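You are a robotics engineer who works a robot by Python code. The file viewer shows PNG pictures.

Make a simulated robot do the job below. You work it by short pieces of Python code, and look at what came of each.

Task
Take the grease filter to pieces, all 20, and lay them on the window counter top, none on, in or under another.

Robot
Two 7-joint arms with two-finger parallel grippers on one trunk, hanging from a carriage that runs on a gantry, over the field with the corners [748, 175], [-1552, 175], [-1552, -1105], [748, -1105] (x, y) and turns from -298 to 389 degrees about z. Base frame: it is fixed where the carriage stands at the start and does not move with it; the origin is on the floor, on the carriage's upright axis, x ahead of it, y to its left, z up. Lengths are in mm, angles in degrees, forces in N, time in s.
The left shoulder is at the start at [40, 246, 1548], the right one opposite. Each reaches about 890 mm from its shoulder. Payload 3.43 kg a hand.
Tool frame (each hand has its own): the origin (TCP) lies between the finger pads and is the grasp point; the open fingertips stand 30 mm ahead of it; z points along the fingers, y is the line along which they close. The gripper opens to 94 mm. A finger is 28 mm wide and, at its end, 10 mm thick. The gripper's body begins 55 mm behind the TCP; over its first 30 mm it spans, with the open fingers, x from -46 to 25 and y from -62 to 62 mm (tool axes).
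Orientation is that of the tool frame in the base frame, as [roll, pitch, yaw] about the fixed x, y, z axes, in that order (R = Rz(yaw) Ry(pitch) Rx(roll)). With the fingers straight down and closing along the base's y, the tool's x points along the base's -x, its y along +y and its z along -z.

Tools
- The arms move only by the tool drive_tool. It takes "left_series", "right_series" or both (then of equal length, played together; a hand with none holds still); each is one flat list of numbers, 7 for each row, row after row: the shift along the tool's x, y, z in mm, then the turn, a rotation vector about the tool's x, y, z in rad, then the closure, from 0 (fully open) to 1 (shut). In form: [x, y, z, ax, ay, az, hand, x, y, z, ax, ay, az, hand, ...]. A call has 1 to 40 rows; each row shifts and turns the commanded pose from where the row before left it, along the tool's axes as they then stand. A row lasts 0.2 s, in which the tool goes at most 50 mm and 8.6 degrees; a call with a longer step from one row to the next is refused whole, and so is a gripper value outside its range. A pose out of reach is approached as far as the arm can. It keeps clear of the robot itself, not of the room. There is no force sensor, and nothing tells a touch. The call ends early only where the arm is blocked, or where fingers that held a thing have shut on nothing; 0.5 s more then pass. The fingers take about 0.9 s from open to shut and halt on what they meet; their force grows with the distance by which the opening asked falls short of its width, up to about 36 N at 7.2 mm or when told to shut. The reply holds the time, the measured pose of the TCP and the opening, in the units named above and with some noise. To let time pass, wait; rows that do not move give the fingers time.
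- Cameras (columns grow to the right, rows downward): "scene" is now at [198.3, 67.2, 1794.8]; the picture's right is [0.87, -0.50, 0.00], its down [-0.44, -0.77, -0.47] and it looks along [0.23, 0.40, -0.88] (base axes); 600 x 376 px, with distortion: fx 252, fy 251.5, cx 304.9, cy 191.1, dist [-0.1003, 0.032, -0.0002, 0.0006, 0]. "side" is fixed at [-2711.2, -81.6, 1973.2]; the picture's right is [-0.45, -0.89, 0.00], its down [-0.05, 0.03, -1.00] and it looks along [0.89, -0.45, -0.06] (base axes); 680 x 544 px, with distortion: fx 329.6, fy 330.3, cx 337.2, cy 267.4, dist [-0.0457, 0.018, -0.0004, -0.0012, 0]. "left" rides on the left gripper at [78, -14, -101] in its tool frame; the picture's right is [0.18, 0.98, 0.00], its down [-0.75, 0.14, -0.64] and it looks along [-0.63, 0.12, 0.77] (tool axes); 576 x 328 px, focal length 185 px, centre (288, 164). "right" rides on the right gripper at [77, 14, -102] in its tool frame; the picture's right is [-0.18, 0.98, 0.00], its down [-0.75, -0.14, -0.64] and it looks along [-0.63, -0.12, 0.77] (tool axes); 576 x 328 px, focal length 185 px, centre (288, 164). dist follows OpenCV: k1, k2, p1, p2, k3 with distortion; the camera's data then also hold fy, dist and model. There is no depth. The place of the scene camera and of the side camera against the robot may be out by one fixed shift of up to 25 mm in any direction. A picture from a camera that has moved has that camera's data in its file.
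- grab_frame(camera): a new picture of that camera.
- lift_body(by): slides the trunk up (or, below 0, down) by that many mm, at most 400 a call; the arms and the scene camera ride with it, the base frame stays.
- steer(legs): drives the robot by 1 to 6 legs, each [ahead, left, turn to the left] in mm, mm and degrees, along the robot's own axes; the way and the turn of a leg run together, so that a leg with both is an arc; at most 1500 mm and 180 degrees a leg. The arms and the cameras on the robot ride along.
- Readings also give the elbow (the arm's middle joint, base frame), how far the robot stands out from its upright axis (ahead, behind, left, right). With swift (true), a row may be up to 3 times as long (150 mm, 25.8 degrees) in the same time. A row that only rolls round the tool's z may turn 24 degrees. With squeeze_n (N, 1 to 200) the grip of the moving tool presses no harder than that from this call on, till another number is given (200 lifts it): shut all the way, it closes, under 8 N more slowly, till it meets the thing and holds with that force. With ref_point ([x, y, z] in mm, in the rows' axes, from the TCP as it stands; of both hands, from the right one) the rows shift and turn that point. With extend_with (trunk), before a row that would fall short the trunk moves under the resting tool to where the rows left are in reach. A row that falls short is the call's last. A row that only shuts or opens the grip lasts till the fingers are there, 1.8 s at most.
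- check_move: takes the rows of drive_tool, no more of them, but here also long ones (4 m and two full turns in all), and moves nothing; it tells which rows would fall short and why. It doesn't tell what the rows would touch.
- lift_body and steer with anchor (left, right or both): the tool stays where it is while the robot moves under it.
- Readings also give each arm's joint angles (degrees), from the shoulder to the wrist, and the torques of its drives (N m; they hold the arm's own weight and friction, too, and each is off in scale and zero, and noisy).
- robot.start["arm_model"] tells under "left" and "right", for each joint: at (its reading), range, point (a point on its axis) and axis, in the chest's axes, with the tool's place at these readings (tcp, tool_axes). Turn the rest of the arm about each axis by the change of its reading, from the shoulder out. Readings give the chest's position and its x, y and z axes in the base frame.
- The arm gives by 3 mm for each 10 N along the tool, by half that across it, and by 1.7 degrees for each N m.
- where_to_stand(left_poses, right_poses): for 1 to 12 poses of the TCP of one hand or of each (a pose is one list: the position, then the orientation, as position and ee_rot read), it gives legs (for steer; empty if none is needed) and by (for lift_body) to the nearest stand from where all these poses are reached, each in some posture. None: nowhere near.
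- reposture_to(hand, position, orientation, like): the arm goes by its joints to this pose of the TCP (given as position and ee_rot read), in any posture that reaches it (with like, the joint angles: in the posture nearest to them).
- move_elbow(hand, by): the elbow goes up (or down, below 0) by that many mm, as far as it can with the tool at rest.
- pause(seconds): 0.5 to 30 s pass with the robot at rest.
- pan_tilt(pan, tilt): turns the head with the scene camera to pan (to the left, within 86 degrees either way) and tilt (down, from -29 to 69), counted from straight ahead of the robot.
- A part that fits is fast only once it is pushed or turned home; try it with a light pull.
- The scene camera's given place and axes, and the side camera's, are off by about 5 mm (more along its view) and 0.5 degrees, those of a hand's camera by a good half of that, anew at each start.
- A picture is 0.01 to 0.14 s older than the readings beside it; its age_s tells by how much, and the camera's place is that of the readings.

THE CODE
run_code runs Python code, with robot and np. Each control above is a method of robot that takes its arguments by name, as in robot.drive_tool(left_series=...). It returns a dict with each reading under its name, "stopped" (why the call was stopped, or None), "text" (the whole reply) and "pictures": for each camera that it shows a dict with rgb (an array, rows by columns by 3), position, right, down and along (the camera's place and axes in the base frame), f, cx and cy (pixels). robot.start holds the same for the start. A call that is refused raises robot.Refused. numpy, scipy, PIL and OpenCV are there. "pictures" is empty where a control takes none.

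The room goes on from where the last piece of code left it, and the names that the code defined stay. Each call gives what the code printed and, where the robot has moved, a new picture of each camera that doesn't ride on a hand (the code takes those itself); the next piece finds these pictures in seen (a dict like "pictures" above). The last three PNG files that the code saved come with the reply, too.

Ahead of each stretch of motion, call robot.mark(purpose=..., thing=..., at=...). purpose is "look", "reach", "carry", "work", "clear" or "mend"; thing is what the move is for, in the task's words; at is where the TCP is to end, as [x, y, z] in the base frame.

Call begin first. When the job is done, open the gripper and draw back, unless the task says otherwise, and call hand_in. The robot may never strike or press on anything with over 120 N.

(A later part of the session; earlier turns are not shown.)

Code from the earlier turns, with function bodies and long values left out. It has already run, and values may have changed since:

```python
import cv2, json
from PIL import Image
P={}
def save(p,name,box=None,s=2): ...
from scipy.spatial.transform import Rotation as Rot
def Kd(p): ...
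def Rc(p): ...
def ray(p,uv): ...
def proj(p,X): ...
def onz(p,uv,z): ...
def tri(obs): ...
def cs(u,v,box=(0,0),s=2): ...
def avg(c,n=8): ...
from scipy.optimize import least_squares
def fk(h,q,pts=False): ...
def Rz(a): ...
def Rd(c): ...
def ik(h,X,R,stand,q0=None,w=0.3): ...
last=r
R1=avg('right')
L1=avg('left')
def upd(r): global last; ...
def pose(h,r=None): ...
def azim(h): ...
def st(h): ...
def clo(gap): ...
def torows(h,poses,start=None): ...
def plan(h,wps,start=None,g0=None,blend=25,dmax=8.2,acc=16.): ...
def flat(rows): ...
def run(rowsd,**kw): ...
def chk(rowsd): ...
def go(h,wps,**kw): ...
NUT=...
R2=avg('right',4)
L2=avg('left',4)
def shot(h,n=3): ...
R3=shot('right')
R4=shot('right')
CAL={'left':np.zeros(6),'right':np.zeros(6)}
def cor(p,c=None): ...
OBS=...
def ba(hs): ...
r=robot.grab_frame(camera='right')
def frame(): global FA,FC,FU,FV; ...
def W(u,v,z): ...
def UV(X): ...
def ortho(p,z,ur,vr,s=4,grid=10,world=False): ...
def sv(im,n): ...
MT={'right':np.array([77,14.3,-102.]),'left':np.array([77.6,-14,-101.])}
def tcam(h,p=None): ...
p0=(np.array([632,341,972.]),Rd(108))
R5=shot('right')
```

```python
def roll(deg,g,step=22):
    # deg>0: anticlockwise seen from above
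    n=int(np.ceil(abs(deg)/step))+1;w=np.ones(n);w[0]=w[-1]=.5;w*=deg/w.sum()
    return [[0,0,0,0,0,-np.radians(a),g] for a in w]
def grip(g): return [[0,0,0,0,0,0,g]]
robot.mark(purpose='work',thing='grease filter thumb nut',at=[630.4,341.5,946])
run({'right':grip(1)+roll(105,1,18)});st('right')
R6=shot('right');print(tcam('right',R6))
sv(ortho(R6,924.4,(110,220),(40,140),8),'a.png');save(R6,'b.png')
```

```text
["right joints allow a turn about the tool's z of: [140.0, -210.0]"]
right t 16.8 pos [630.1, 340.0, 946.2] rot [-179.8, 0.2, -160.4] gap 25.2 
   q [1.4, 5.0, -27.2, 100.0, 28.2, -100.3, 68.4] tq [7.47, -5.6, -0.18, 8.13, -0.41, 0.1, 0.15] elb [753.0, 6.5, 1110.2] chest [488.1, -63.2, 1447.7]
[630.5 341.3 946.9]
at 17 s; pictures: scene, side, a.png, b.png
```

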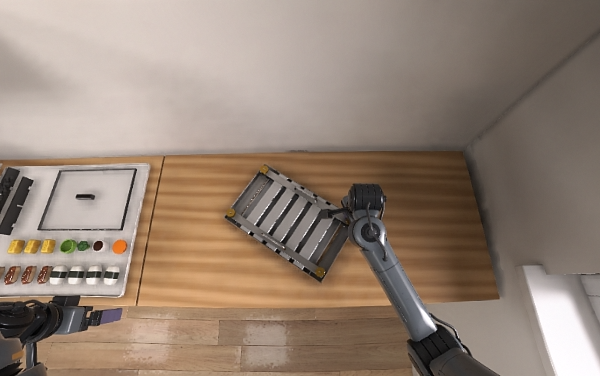

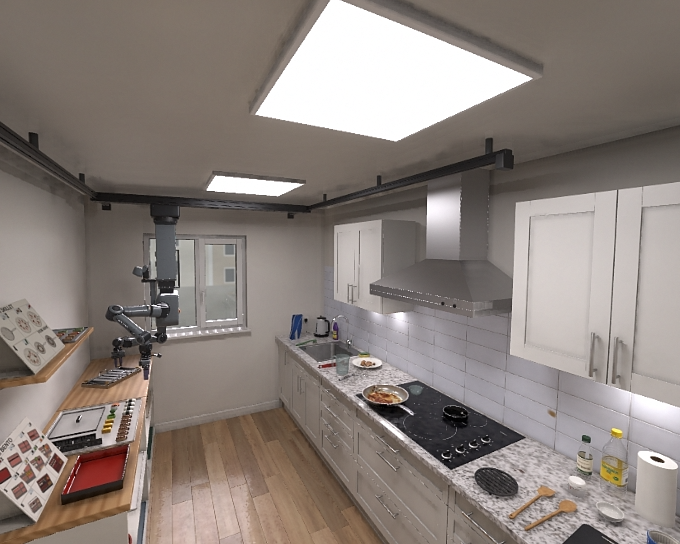

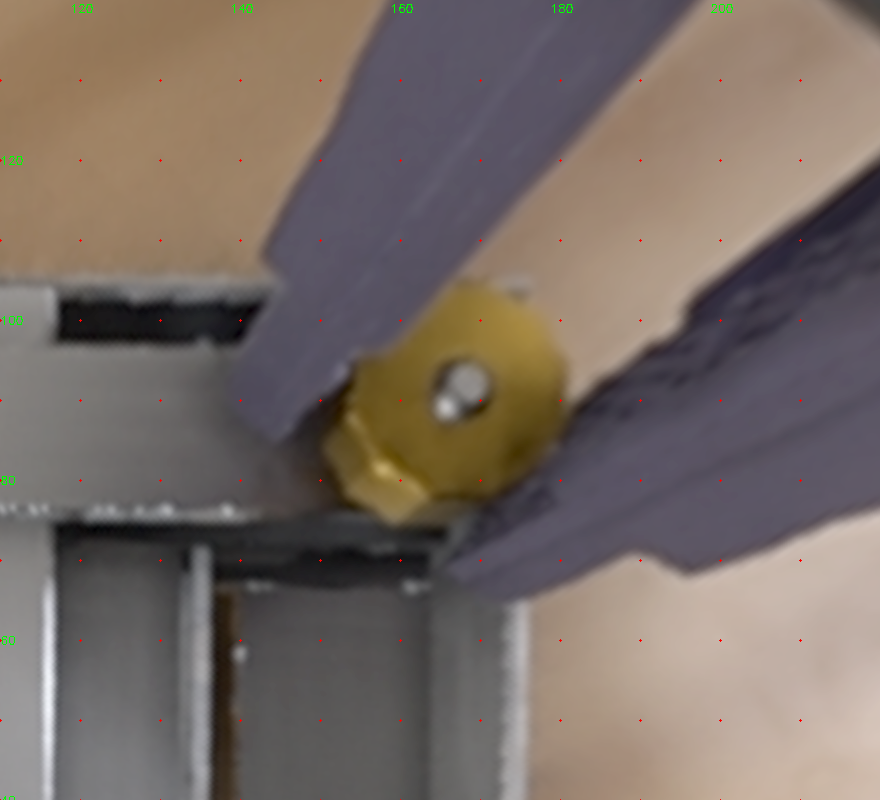

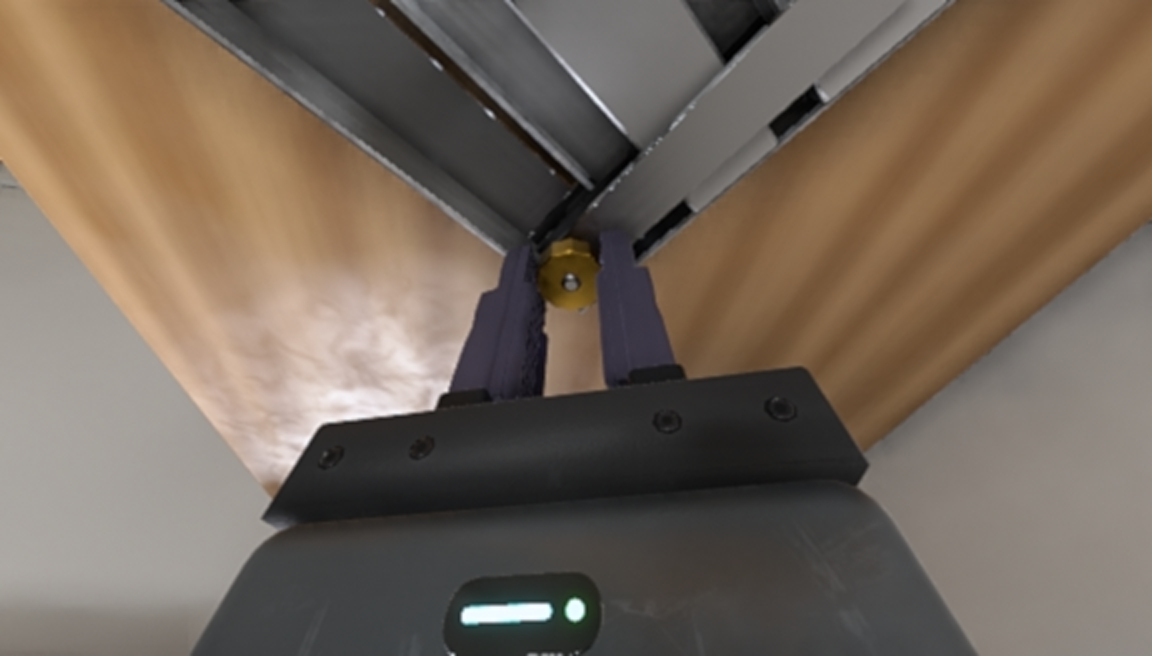

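```python
run({'right':roll(200,1)});st('right')
R7=shot('right');print(tcam('right',R7))
sv(ortho(R7,924.4,(110,220),(40,140),8),'a.png');save(R7,'b.png')
```

```text
["right joints allow a turn about the tool's z of: [340.0, -10.0]"]
right t 19.3 pos [629.8, 339.8, 946.6] rot [179.7, -0.2, 40.2] gap 25.3 
   q [0.5, -9.9, 0.4, 97.1, -53.0, -102.7, -79.4] tq [8.59, -6.41, -2.74, 7.16, -0.31, 0.88, 0.17] elb [676.6, 9.6, 1115.8] chest [488.2, -63.3, 1447.7]
[632.5 342.3 946.5]
at 19 s; pictures: scene, side, a.png, b.png
```

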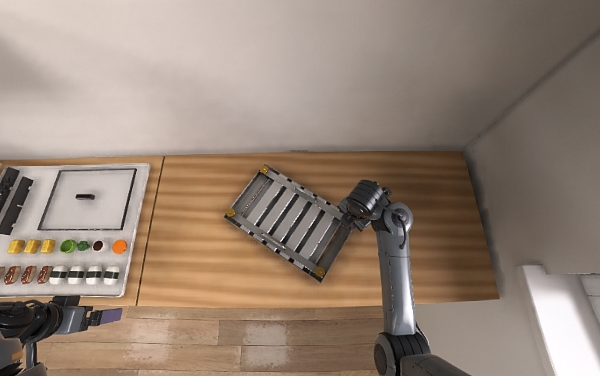

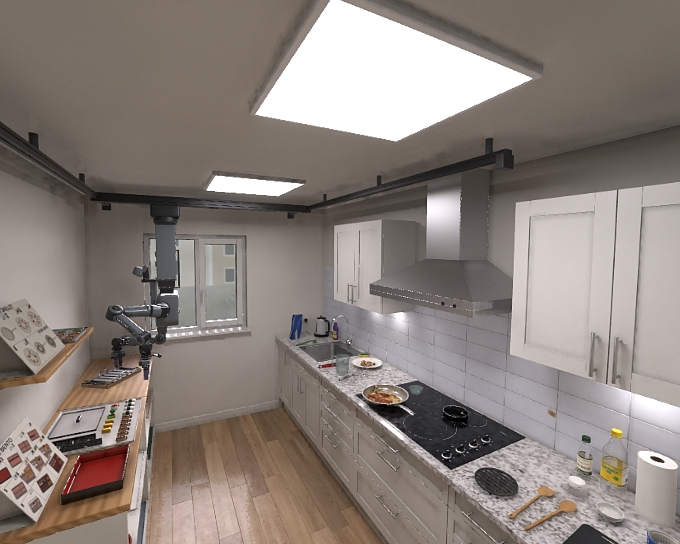

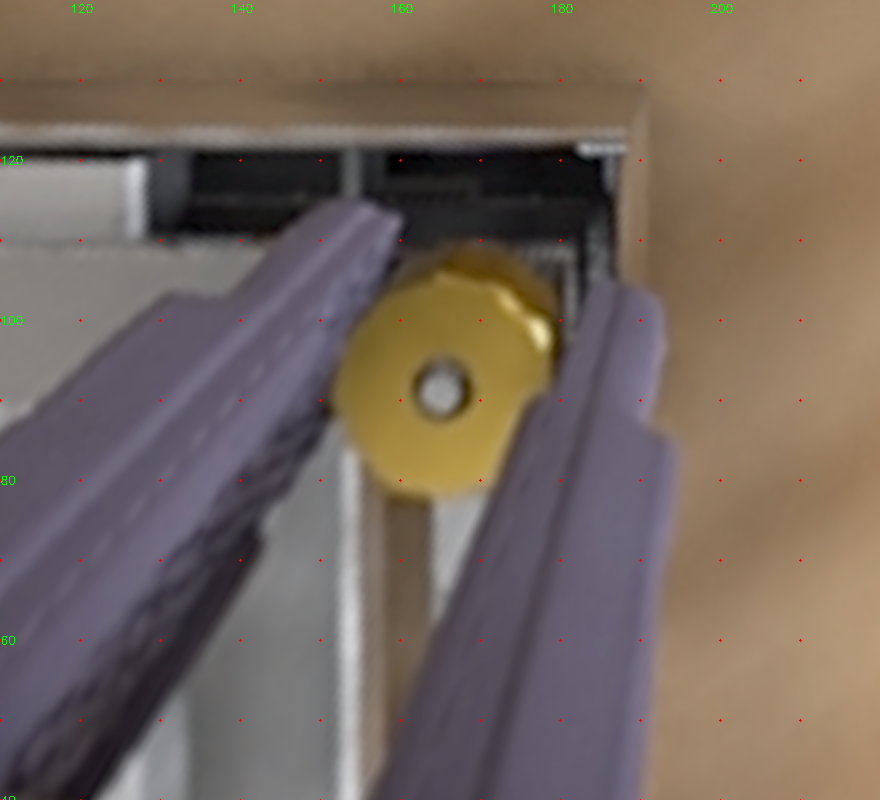

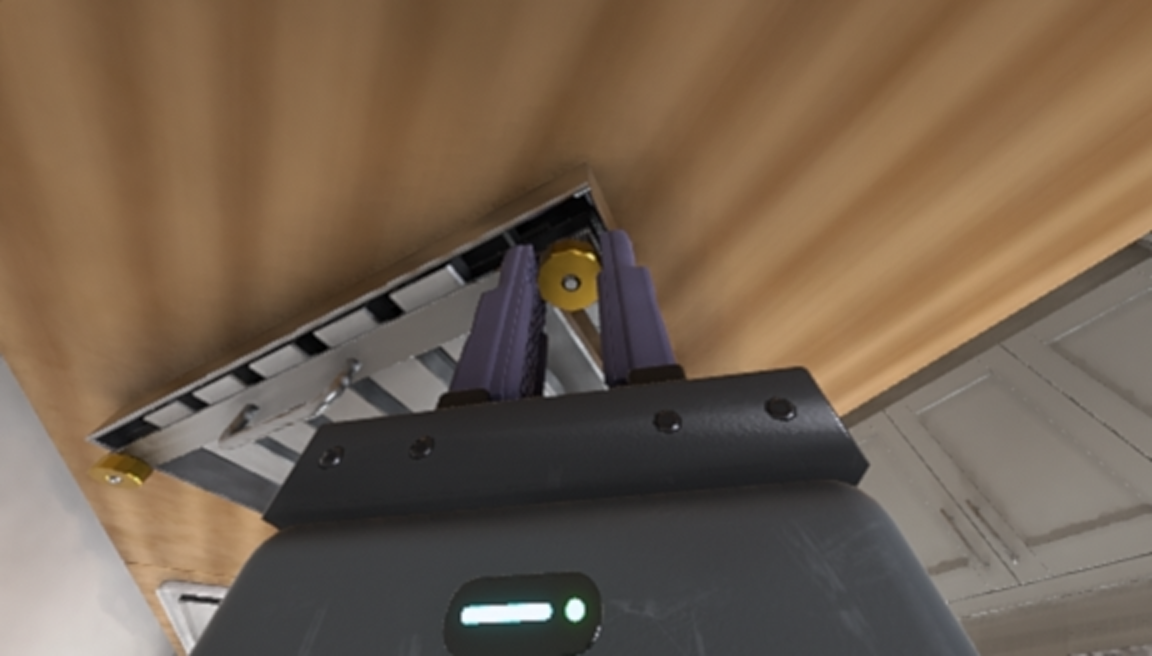

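```python
print(chk({'right':roll(55,1)})['text'])
run({'right':[[0,0,-2,0,0,0,1]]});st('right')
R8=shot('right');print(tcam('right',R8))
def relmove(pa,pb,z=908):
    # how far the camera moved against the filter (base axes) between two pictures
    a=cv2.cvtColor(pa['rgb'],cv2.COLOR_RGB2GRAY);b_=cv2.cvtColor(pb['rgb'],cv2.COLOR_RGB2GRAY)
    qa,qb=cor(pa),cor(pb)
    m=np.zeros_like(a);m[:175]=255;m[105:,215:350]=0
    pts=cv2.goodFeaturesToTrack(a,200,.01,4,mask=m)
    p2,s_,_=cv2.calcOpticalFlowPyrLK(a,b_,pts,None,winSize=(11,11),maxLevel=2)
    X=np.array([onz(qa,u_[0],z) for u_ in pts]);k=np.array([abs(UV(x)[0])<190 and abs(UV(x)[1])<122 for x in X])&(s_[:,0]>0)
    f=lambda d:(proj(qb,X[k]+d)-p2[k,0]).ravel()
    s=least_squares(f,np.zeros(3),loss='soft_l1',f_scale=.1)
    print('hand moved',np.round(pb['position']-pa['position'],2).tolist(),'filter moved',np.round(s.x,2).tolist(),k.sum())
    return pb['position']-pa['position']-s.x
print(relmove(R7,R8))
sv(np.vstack([cv2.resize(p['rgb'][70:190,200:360],None,fx=6,fy=6,interpolation=cv2.INTER_CUBIC) for p in (R7,R8)]),'a.png')
```

```text
every row is in reach
["right joints allow a turn about the tool's z of: [330.0, 0.0]"]
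right t 19.7 pos [629.8, 339.8, 946.6] rot [179.8, -0.2, 40.1] gap 25.3 
   q [0.4, -9.9, 0.5, 97.2, -53.0, -102.7, -79.4] tq [10.87, -6.9, -2.38, 9.55, -0.19, -0.25, 0.22] elb [678.8, 8.4, 1115.0] chest [489.3, -61.8, 1447.6]
[632.4 342.5 946.5]
hand moved [0.1, -0.1, 0.0] filter moved [-0.04, 0.08, -0.11] 22
[ 0.1 -0.2  0.1]
at 20 s; pictures: scene, side, a.png
```

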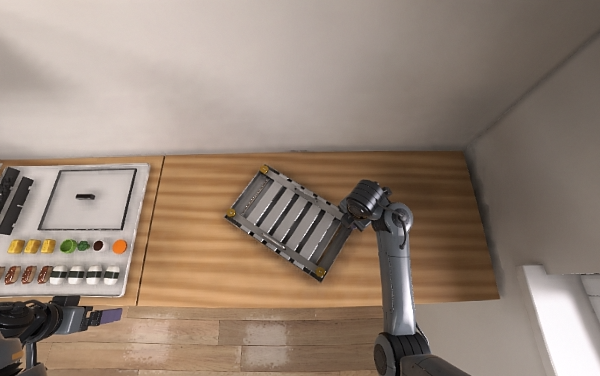

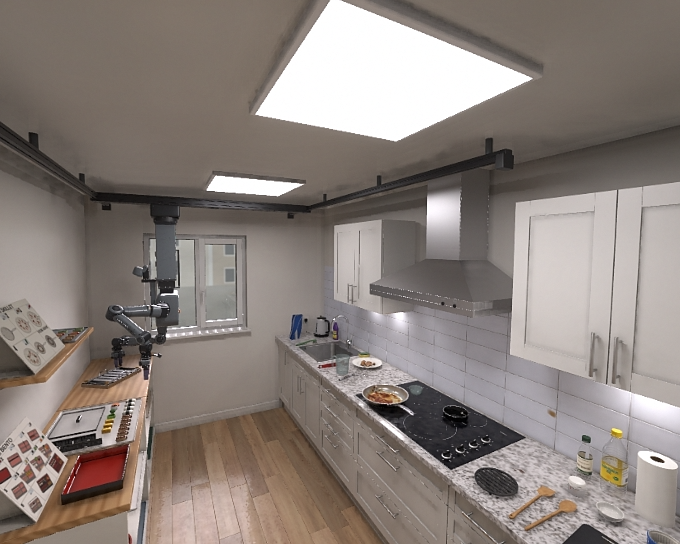

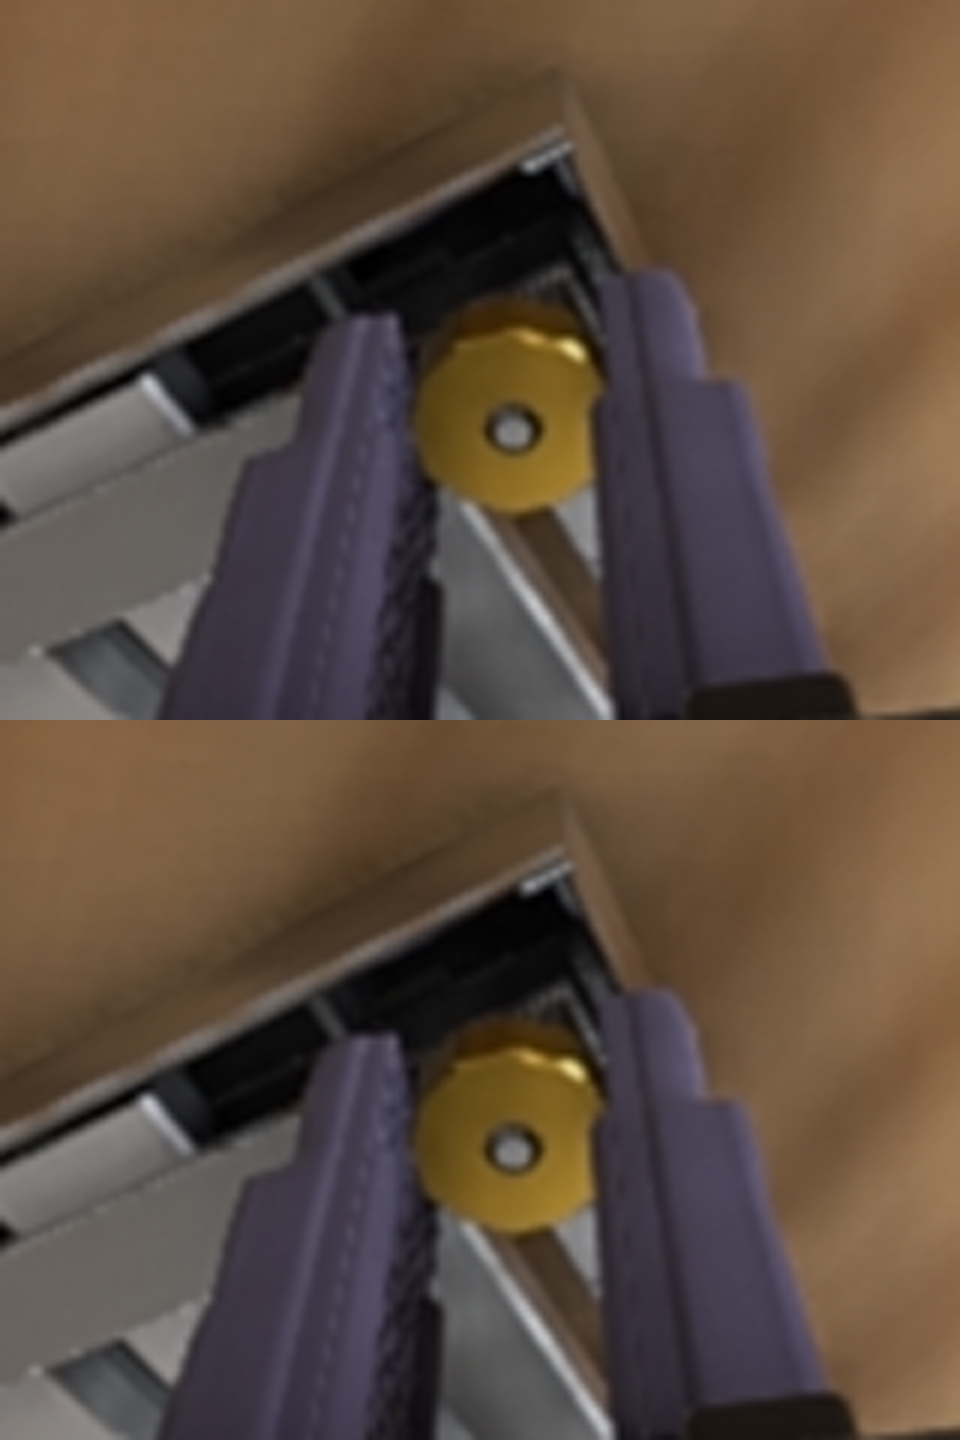

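```python
go_=clo(38)
run({'right':grip(go_)+roll(-305,go_,23.5)});st('right')
R9=shot('right');print(tcam('right',R9))
run({'right':[[0,0,1,0,0,0,go_]]+grip(1)+roll(305,1)});st('right')
Ra=shot('right')
run({'right':[[0,0,-2,0,0,0,1]]});st('right')
Rb=shot('right');print(relmove(Ra,Rb),tcam('right',Rb))
sv(np.hstack([ortho(p,924.4,(130,200),(50,130),10) for p in (R5,R9)]),'a.png')
def pair(ps,n,box=(200,70,360,190),s=5): sv(np.hstack([cv2.resize(p['rgb'][box[1]:box[3],box[0]:box[2]],None,fx=s,fy=s,interpolation=cv2.INTER_CUBIC) for p in ps]),n)
pair([R8,Rb],'b.png')
```

```text
["right joints allow a turn about the tool's z of: [30.0, -310.0]"]
right t 23.7 pos [628.5, 341.0, 947.4] rot [-179.7, 0.3, 94.8] gap 38.5 
   q [10.0, 9.6, -41.3, 94.7, 67.5, -105.4, 147.5] tq [10.94, -3.56, 1.9, 9.02, -0.15, 0.34, 0.22] elb [772.3, 52.0, 1117.8] chest [489.2, -61.8, 1447.9]
[630.2 342.1 948. ]
["right joints allow a turn about the tool's z of: [330.0, -10.0]"]
right t 27.9 pos [630.5, 339.8, 947.2] rot [179.9, -0.1, 40.3] gap 25.5 
   q [0.5, -10.0, 0.7, 97.1, -53.7, -102.7, -79.1] tq [9.73, -6.82, -3.77, 8.3, -0.29, 0.94, 0.27] elb [679.7, 9.3, 1115.2] chest [489.6, -61.8, 1447.9]
["right joints allow a turn about the tool's z of: [330.0, 0.0]"]
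right t 28.3 pos [630.5, 339.8, 947.2] rot [-180.0, -0.1, 40.4] gap 25.5 
   q [0.5, -10.1, 0.7, 97.2, -53.8, -102.7, -79.2] tq [11.34, -8.03, -3.15, 9.82, -0.25, 0.14, 0.19] elb [679.7, 9.3, 1115.2] chest [489.5, -61.8, 1447.7]
hand moved [0.0, 0.0, 0.1] filter moved [0.1, 0.01, 0.35] 22
[-0.1 -0.  -0.2] [630.7 342.5 947.4]
at 28 s; pictures: scene, side, a.png, b.png
```

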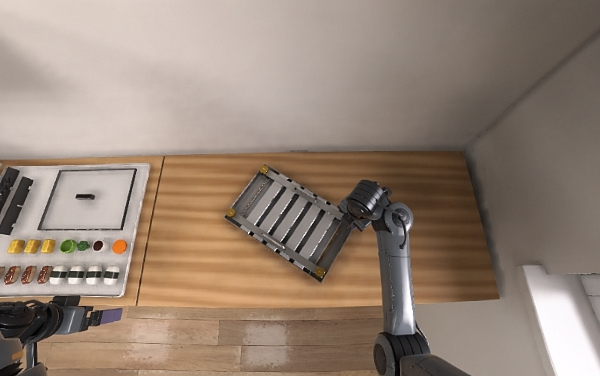

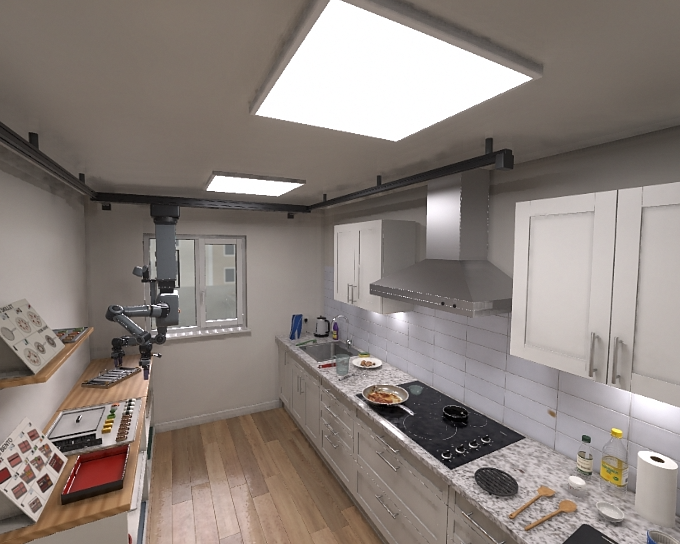

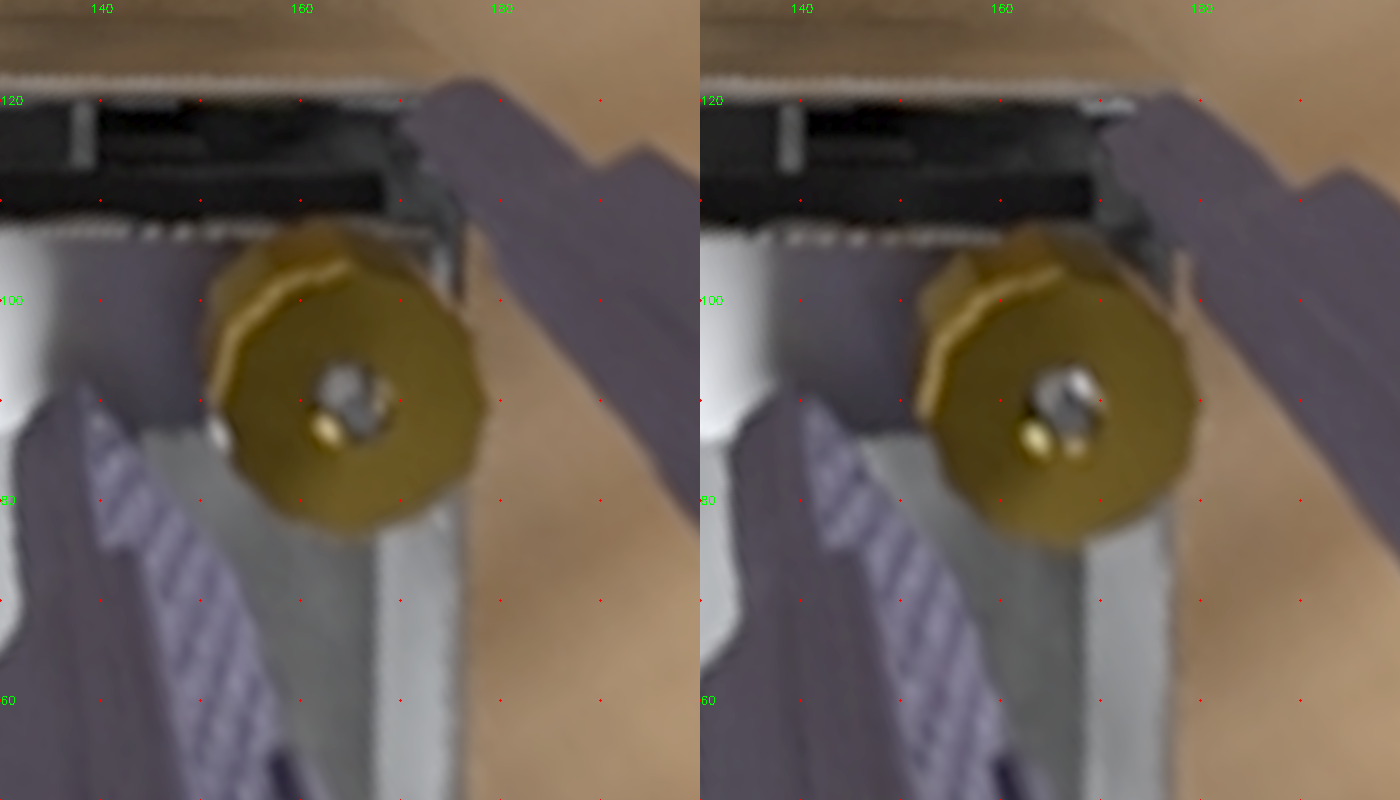

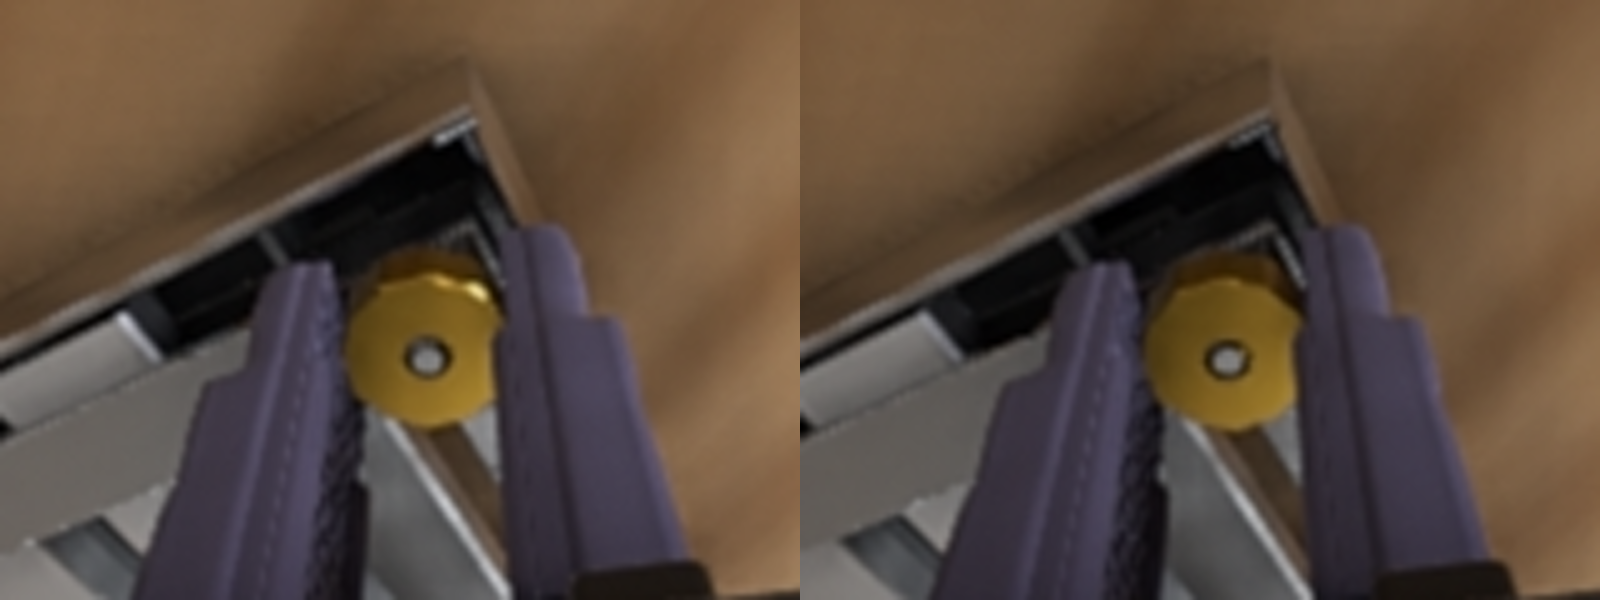

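```python
tot=610;hist=[Rb]
for k in range(2):
    run({'right':grip(go_)+roll(-305,go_,23.5)+[[0,0,1.2,0,0,0,go_]]+grip(1)})
    run({'right':roll(305,1)});tot+=305
    Ra=shot('right');t0=last['right_joint torques'][3]
    run({'right':[[0,0,-2,0,0,0,1]]});st('right')
    Rb=shot('right');hist.append(Rb);d=relmove(Ra,Rb);print(tot,d,tcam('right',Rb),t0)
    if Rb['position'][2]-Ra['position'][2]>.7: break
pair(hist,'b.png',(230,90,340,170),5)
```

```text
["right joints allow a turn about the tool's z of: [30.0, -310.0]"]
["right joints allow a turn about the tool's z of: [330.0, -10.0]"]
["right joints allow a turn about the tool's z of: [330.0, -10.0]"]
right t 36.8 pos [631.0, 341.1, 949.5] rot [179.7, -0.1, 40.7] gap 25.9 
   q [0.3, -10.0, 0.4, 97.6, -52.2, -102.9, -80.7] tq [9.36, -7.27, -3.69, 9.01, -0.37, 0.19, 0.18] elb [679.5, 5.8, 1112.4] chest [489.6, -61.6, 1447.7]
hand moved [0.0, 0.0, 0.0] filter moved [0.42, -0.01, 0.23] 21
915 [-0.4  0.  -0.2] [631.9 342.2 950.1] 7.45
["right joints allow a turn about the tool's z of: [30.0, -310.0]"]
["right joints allow a turn about the tool's z of: [330.0, 0.0]"]
["right joints allow a turn about the tool's z of: [80.0, 0.0]"]
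right t 45.3 pos [630.7, 339.2, 950.8] rot [179.7, 0.0, 40.2] gap 25.8 
   q [0.4, -10.2, 0.6, 97.6, -52.3, -103.2, -80.5] tq [11.08, -6.68, -3.35, 10.26, -0.23, 0.84, 0.28] elb [676.9, 8.7, 1118.1] chest [490.3, -62.3, 1447.7]
hand moved [0.0, 0.1, 0.0] filter moved [0.15, 0.26, -0.05] 19
1220 [-0.2 -0.2  0. ] [630.4 343.3 951. ] 7.98
at 45 s; pictures: scene, side, b.png
```

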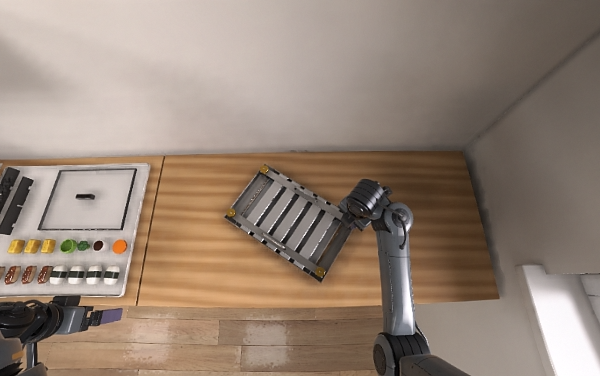

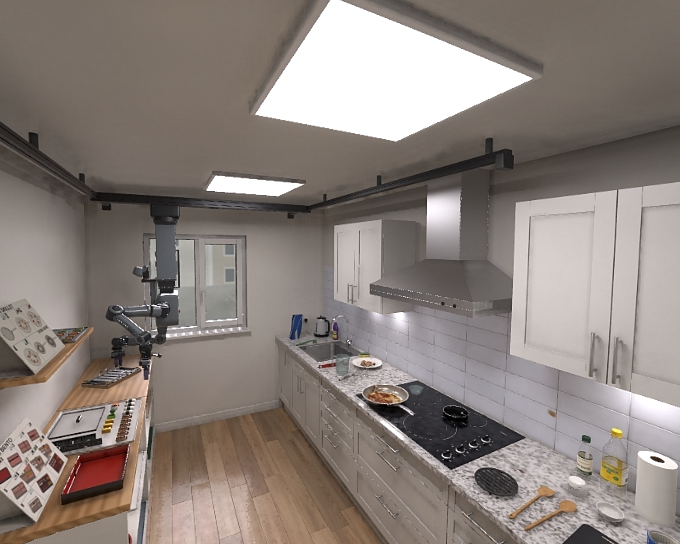

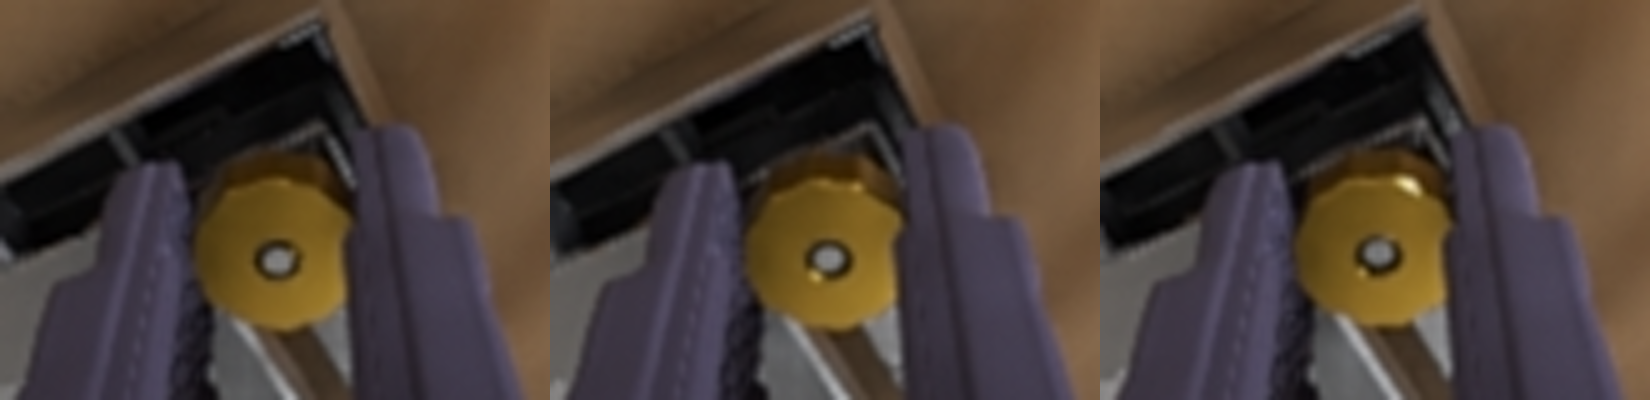

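```python
ps=[R8]+hist
sv(np.vstack([np.hstack([ortho(p,z,(145,195),vr,9) for p in ps]) for z,vr in ((924.4,(70,115)),(912.4,(80,125)))]),'a.png')
L3=avg('left',4);print(proj(L3,NUT['NE']))
pair([R8,hist[-1]],'b.png',(30,190,130,260),8)
```

```text
[[-110.5  180.2]]
at 45 s; pictures: a.png, b.png
```

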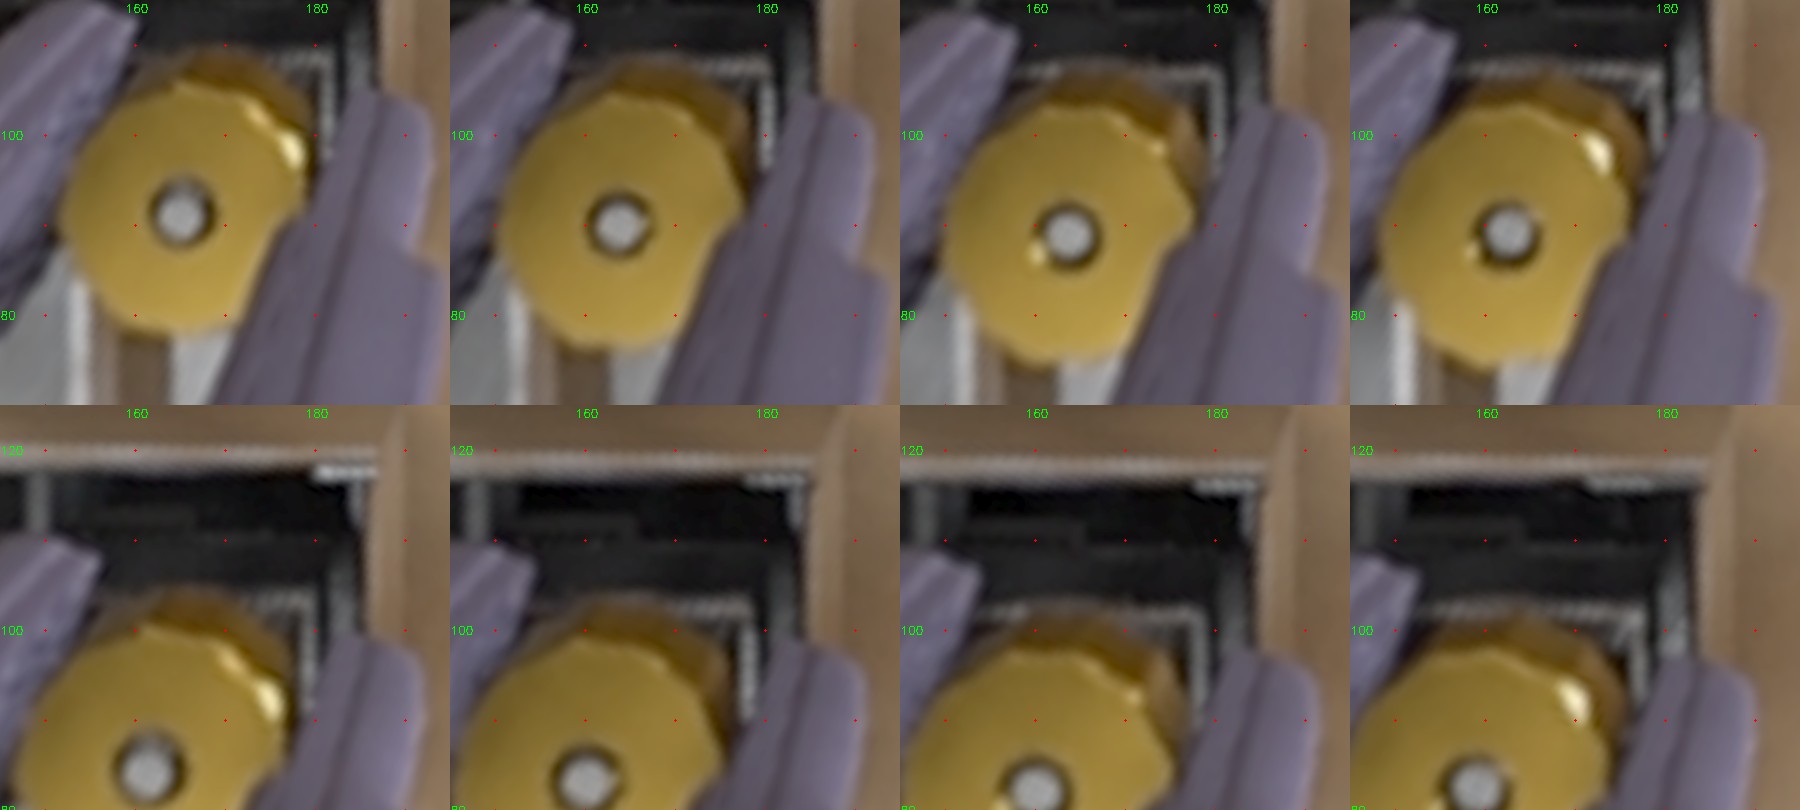

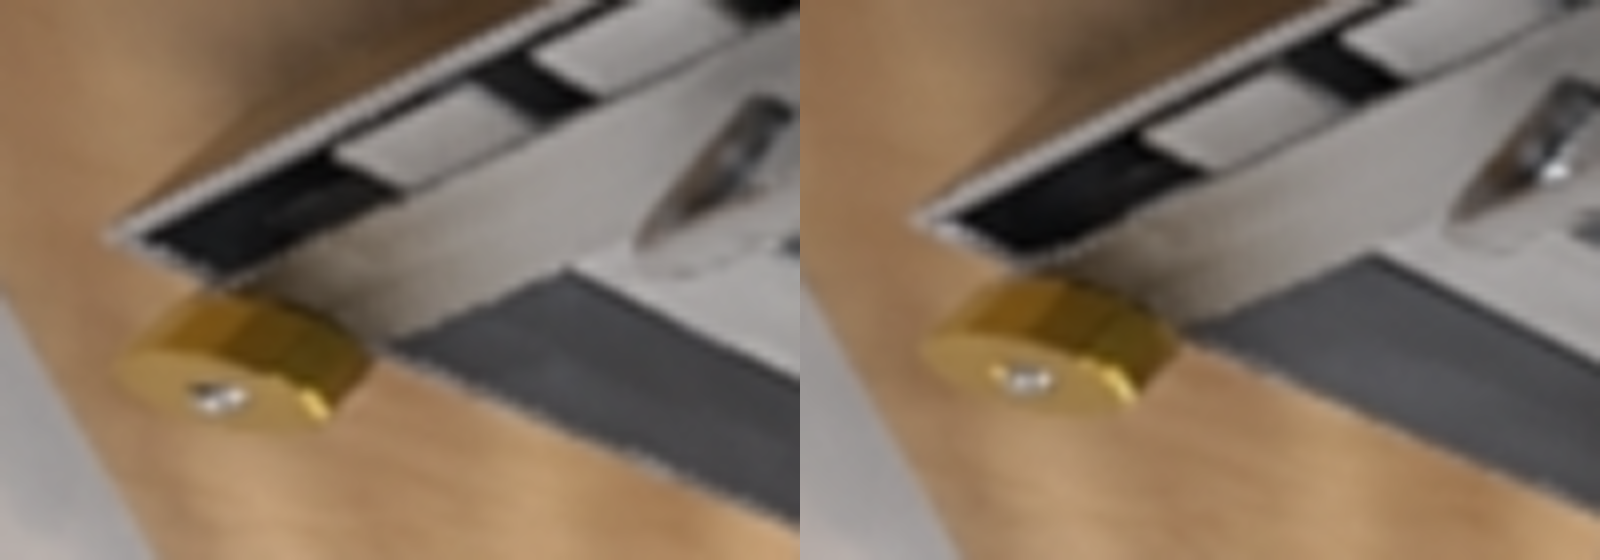

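```python
run({'right':[[0,0,-3,0,0,0,1]]});st('right')
Rc_=shot('right');print(relmove(Rb,Rc_),tcam('right',Rc_))
pair([Rb,Rc_],'b.png',(200,70,360,190),5)
```

```text
["right joints allow a turn about the tool's z of: [70.0, 0.0]"]
right t 45.6 pos [630.7, 339.1, 950.8] rot [179.7, -0.1, 40.2] gap 25.8 
   q [0.3, -10.1, 0.5, 97.8, -52.3, -103.2, -80.4] tq [11.96, -8.31, -3.7, 11.91, -0.31, 0.08, 0.23] elb [678.3, 5.6, 1114.8] chest [490.2, -62.0, 1447.6]
hand moved [0.0, -0.1, 0.0] filter moved [0.12, -0.01, -0.07] 21
[-0.1 -0.1  0.1] [630.5 343.3 950.9]
at 46 s; pictures: scene, side, b.png
```

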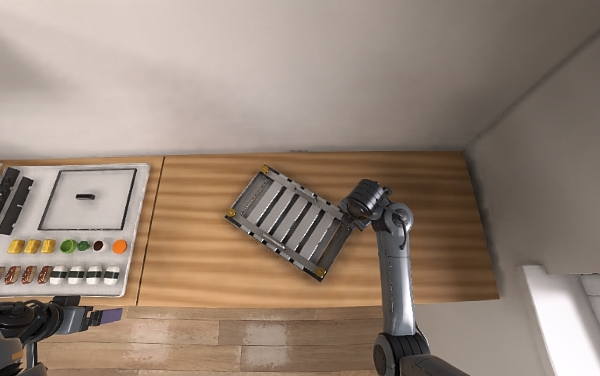

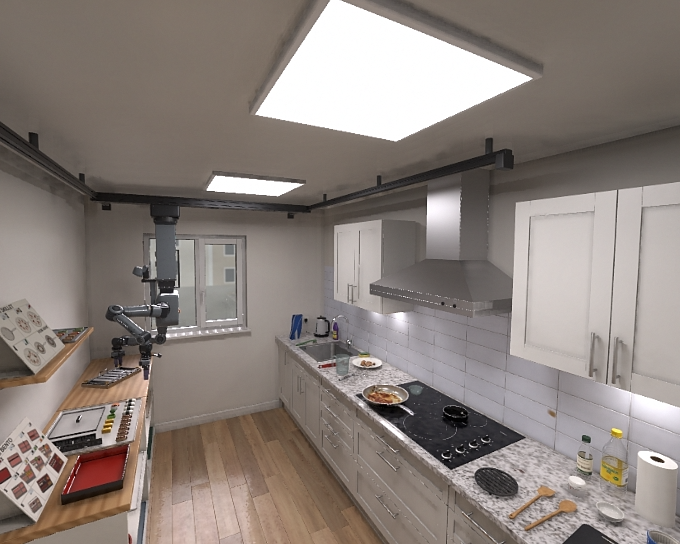

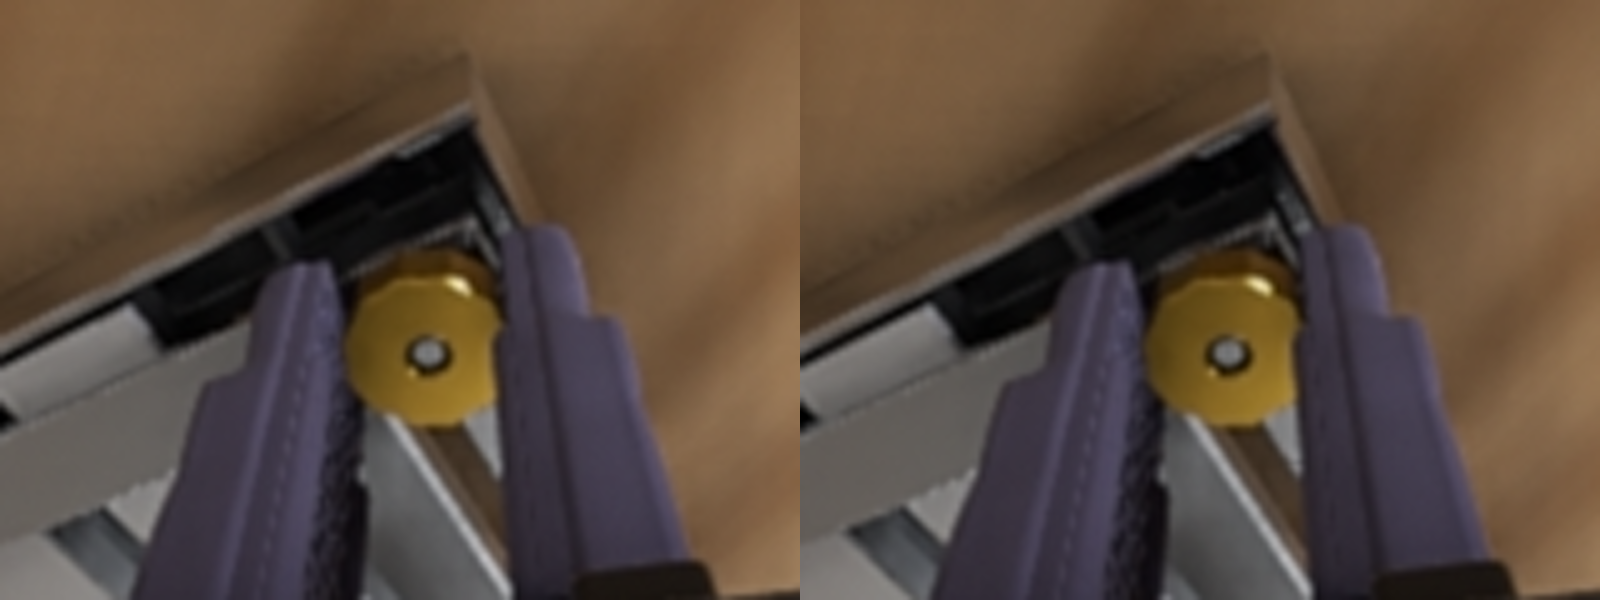

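```python
run({'right':[[0,0,4.5,0,0,0,1]]+grip(go_)+roll(-305,go_,23.5)})
Rw=shot('right');print(tcam('right',Rw))
run({'right':grip(1)+roll(305,1)});tot+=305;st('right')
Ra=shot('right')
run({'right':[[0,0,-3,0,0,0,1]]});st('right')
Rb=shot('right');hist.append(Rb);d=relmove(Ra,Rb);print(tot,d,tcam('right',Rb))
ps=[R5,R9,Rw]
sv(np.vstack([np.hstack([ortho(p,z,(135,195),vr,9) for p in ps]) for z,vr in ((924.4,(70,115)),(912.4,(80,125)))]),'a.png')
pair([Rc_,Ra,Rb],'b.png',(230,80,340,170),5)
```

```text
["right joints allow a turn about the tool's z of: [30.0, -310.0]"]
[631.  342.5 951.2]
["right joints allow a turn about the tool's z of: [330.0, -20.0]"]
right t 53.7 pos [630.6, 339.5, 951.2] rot [179.6, -0.2, 40.8] gap 25.3 
   q [0.3, -9.6, -0.3, 97.9, -50.7, -103.1, -81.6] tq [8.52, -7.25, -2.87, 8.42, -0.36, 0.8, 0.21] elb [683.3, 7.4, 1114.1] chest [490.5, -62.0, 1447.8]
["right joints allow a turn about the tool's z of: [80.0, -20.0]"]
right t 54.2 pos [631.7, 340.8, 953.2] rot [179.6, -0.2, 40.8] gap 25.3 
   q [-0.1, -9.2, -1.2, 98.6, -47.9, -103.0, -83.6] tq [9.99, -7.88, -3.0, 8.93, -0.17, 0.47, 0.21] elb [683.0, 3.3, 1114.1] chest [491.2, -61.5, 1446.2]
hand moved [1.1, -0.3, 0.5] filter moved [1.59, -0.28, -0.11] 23
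1525 [-0.5 -0.   0.6] [631.4 341.7 951.7]
at 54 s; pictures: scene, side, a.png, b.png
```

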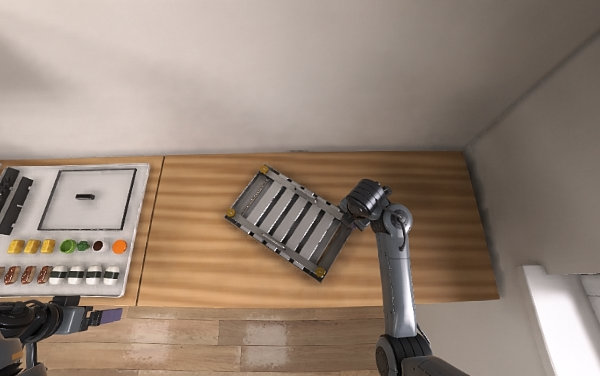

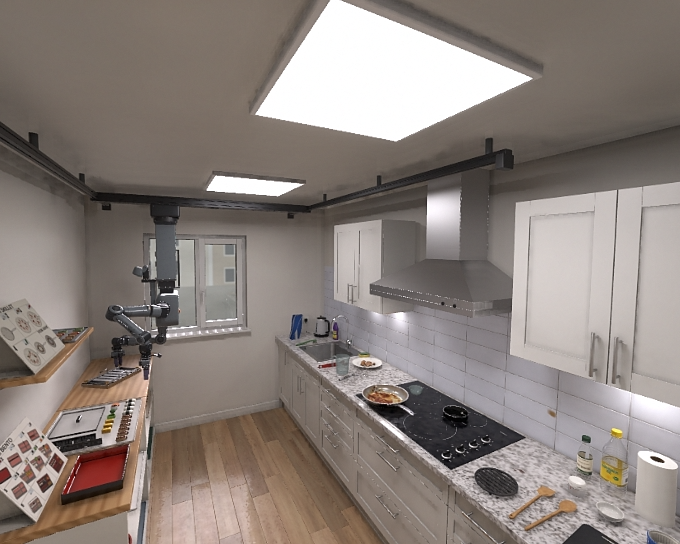

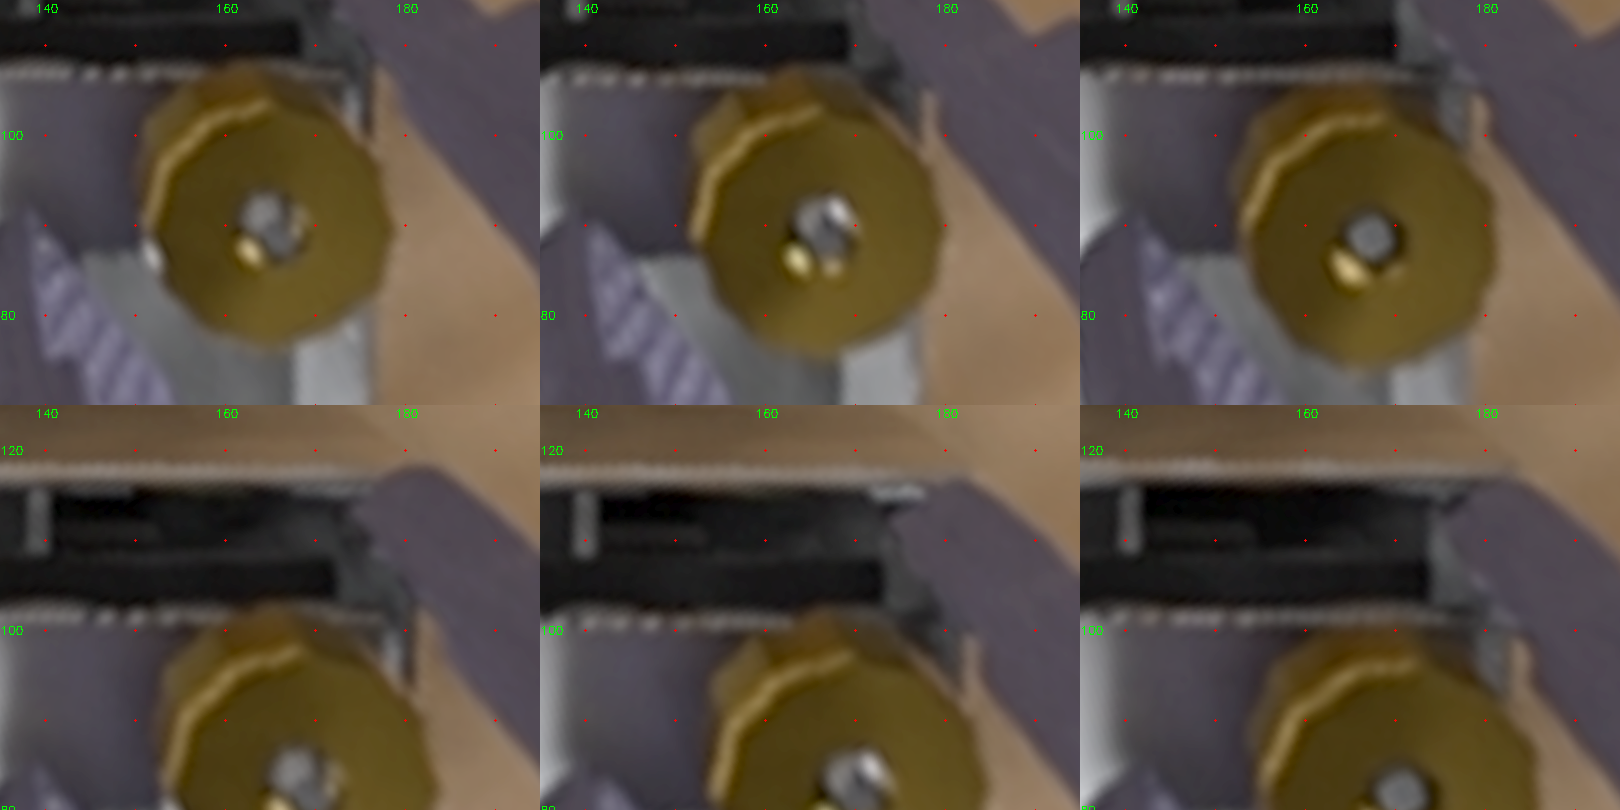

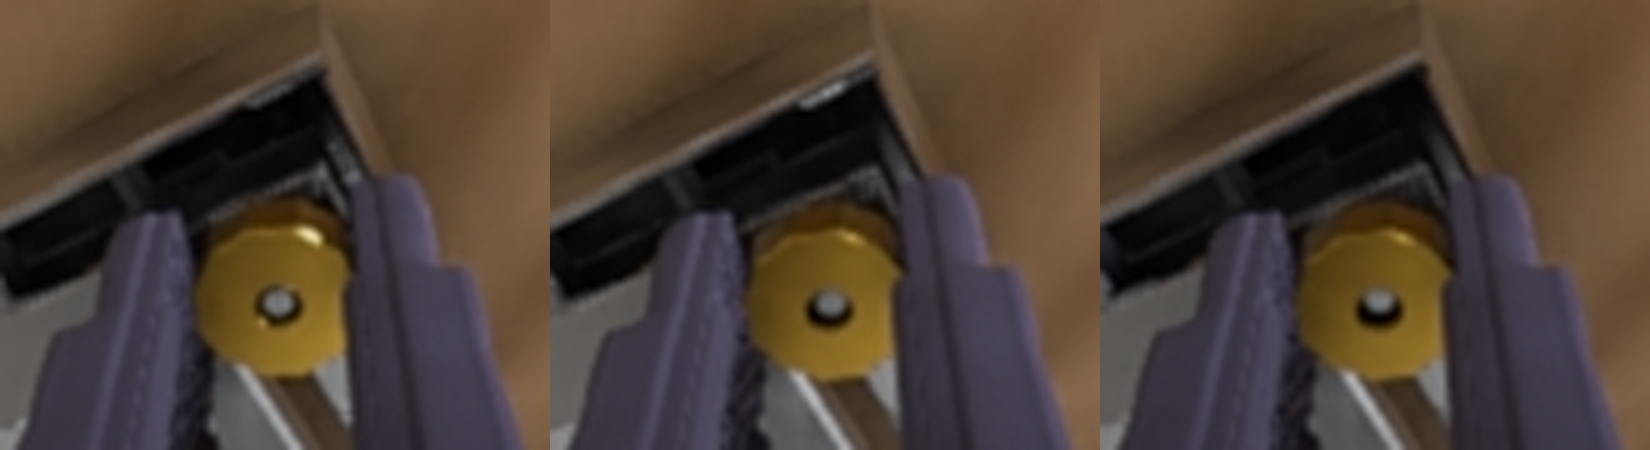

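```python
robot.mark(purpose='carry',thing='grease filter thumb nut',at=[690,150,908])
run({'right':[[0,0,-2,0,0,0,1],[0,0,-3,0,0,0,1]]});st('right')
Rc_=shot('right');d=relmove(Rb,Rc_);print(d,tcam('right',Rc_))
if d[2]>2.5:
    run({'right':[[0,0,-4,0,0,0,1],[0,0,-7,0,0,0,1],[0,0,-9,0,0,0,1]]});st('right')
Rd_=shot('right')
pair([Rb,Rc_,Rd_],'b.png',(230,70,340,170),5);save(Rd_,'a.png')
```

```text
["right joints allow a turn about the tool's z of: [80.0, -10.0]"]
right t 54.9 pos [629.8, 340.4, 956.5] rot [179.4, -0.1, 40.6] gap 25.3 
   q [0.0, -9.9, -0.7, 99.0, -47.8, -104.0, -84.2] tq [11.14, -8.23, -3.67, 9.68, -0.2, 0.82, 0.22] elb [677.3, 6.4, 1113.0] chest [491.2, -61.8, 1446.2]
hand moved [0.0, 1.8, 3.9] filter moved [-0.22, 1.23, -0.44] 22
[0.2 0.6 4.3] [631.4 343.4 955.7]
["right joints allow a turn about the tool's z of: [80.0, -70.0]"]
right t 56.7 pos [629.1, 339.9, 977.1] rot [179.7, 0.0, 40.3] gap 25.3 
   q [-1.4, -3.5, -11.8, 104.7, -15.4, -104.8, -104.9] tq [9.6, -5.18, -1.31, 10.39, -0.24, 0.15, 0.25] elb [709.7, -3.7, 1111.2] chest [490.9, -61.7, 1446.4]
at 57 s; pictures: scene, side, b.png, a.png
```

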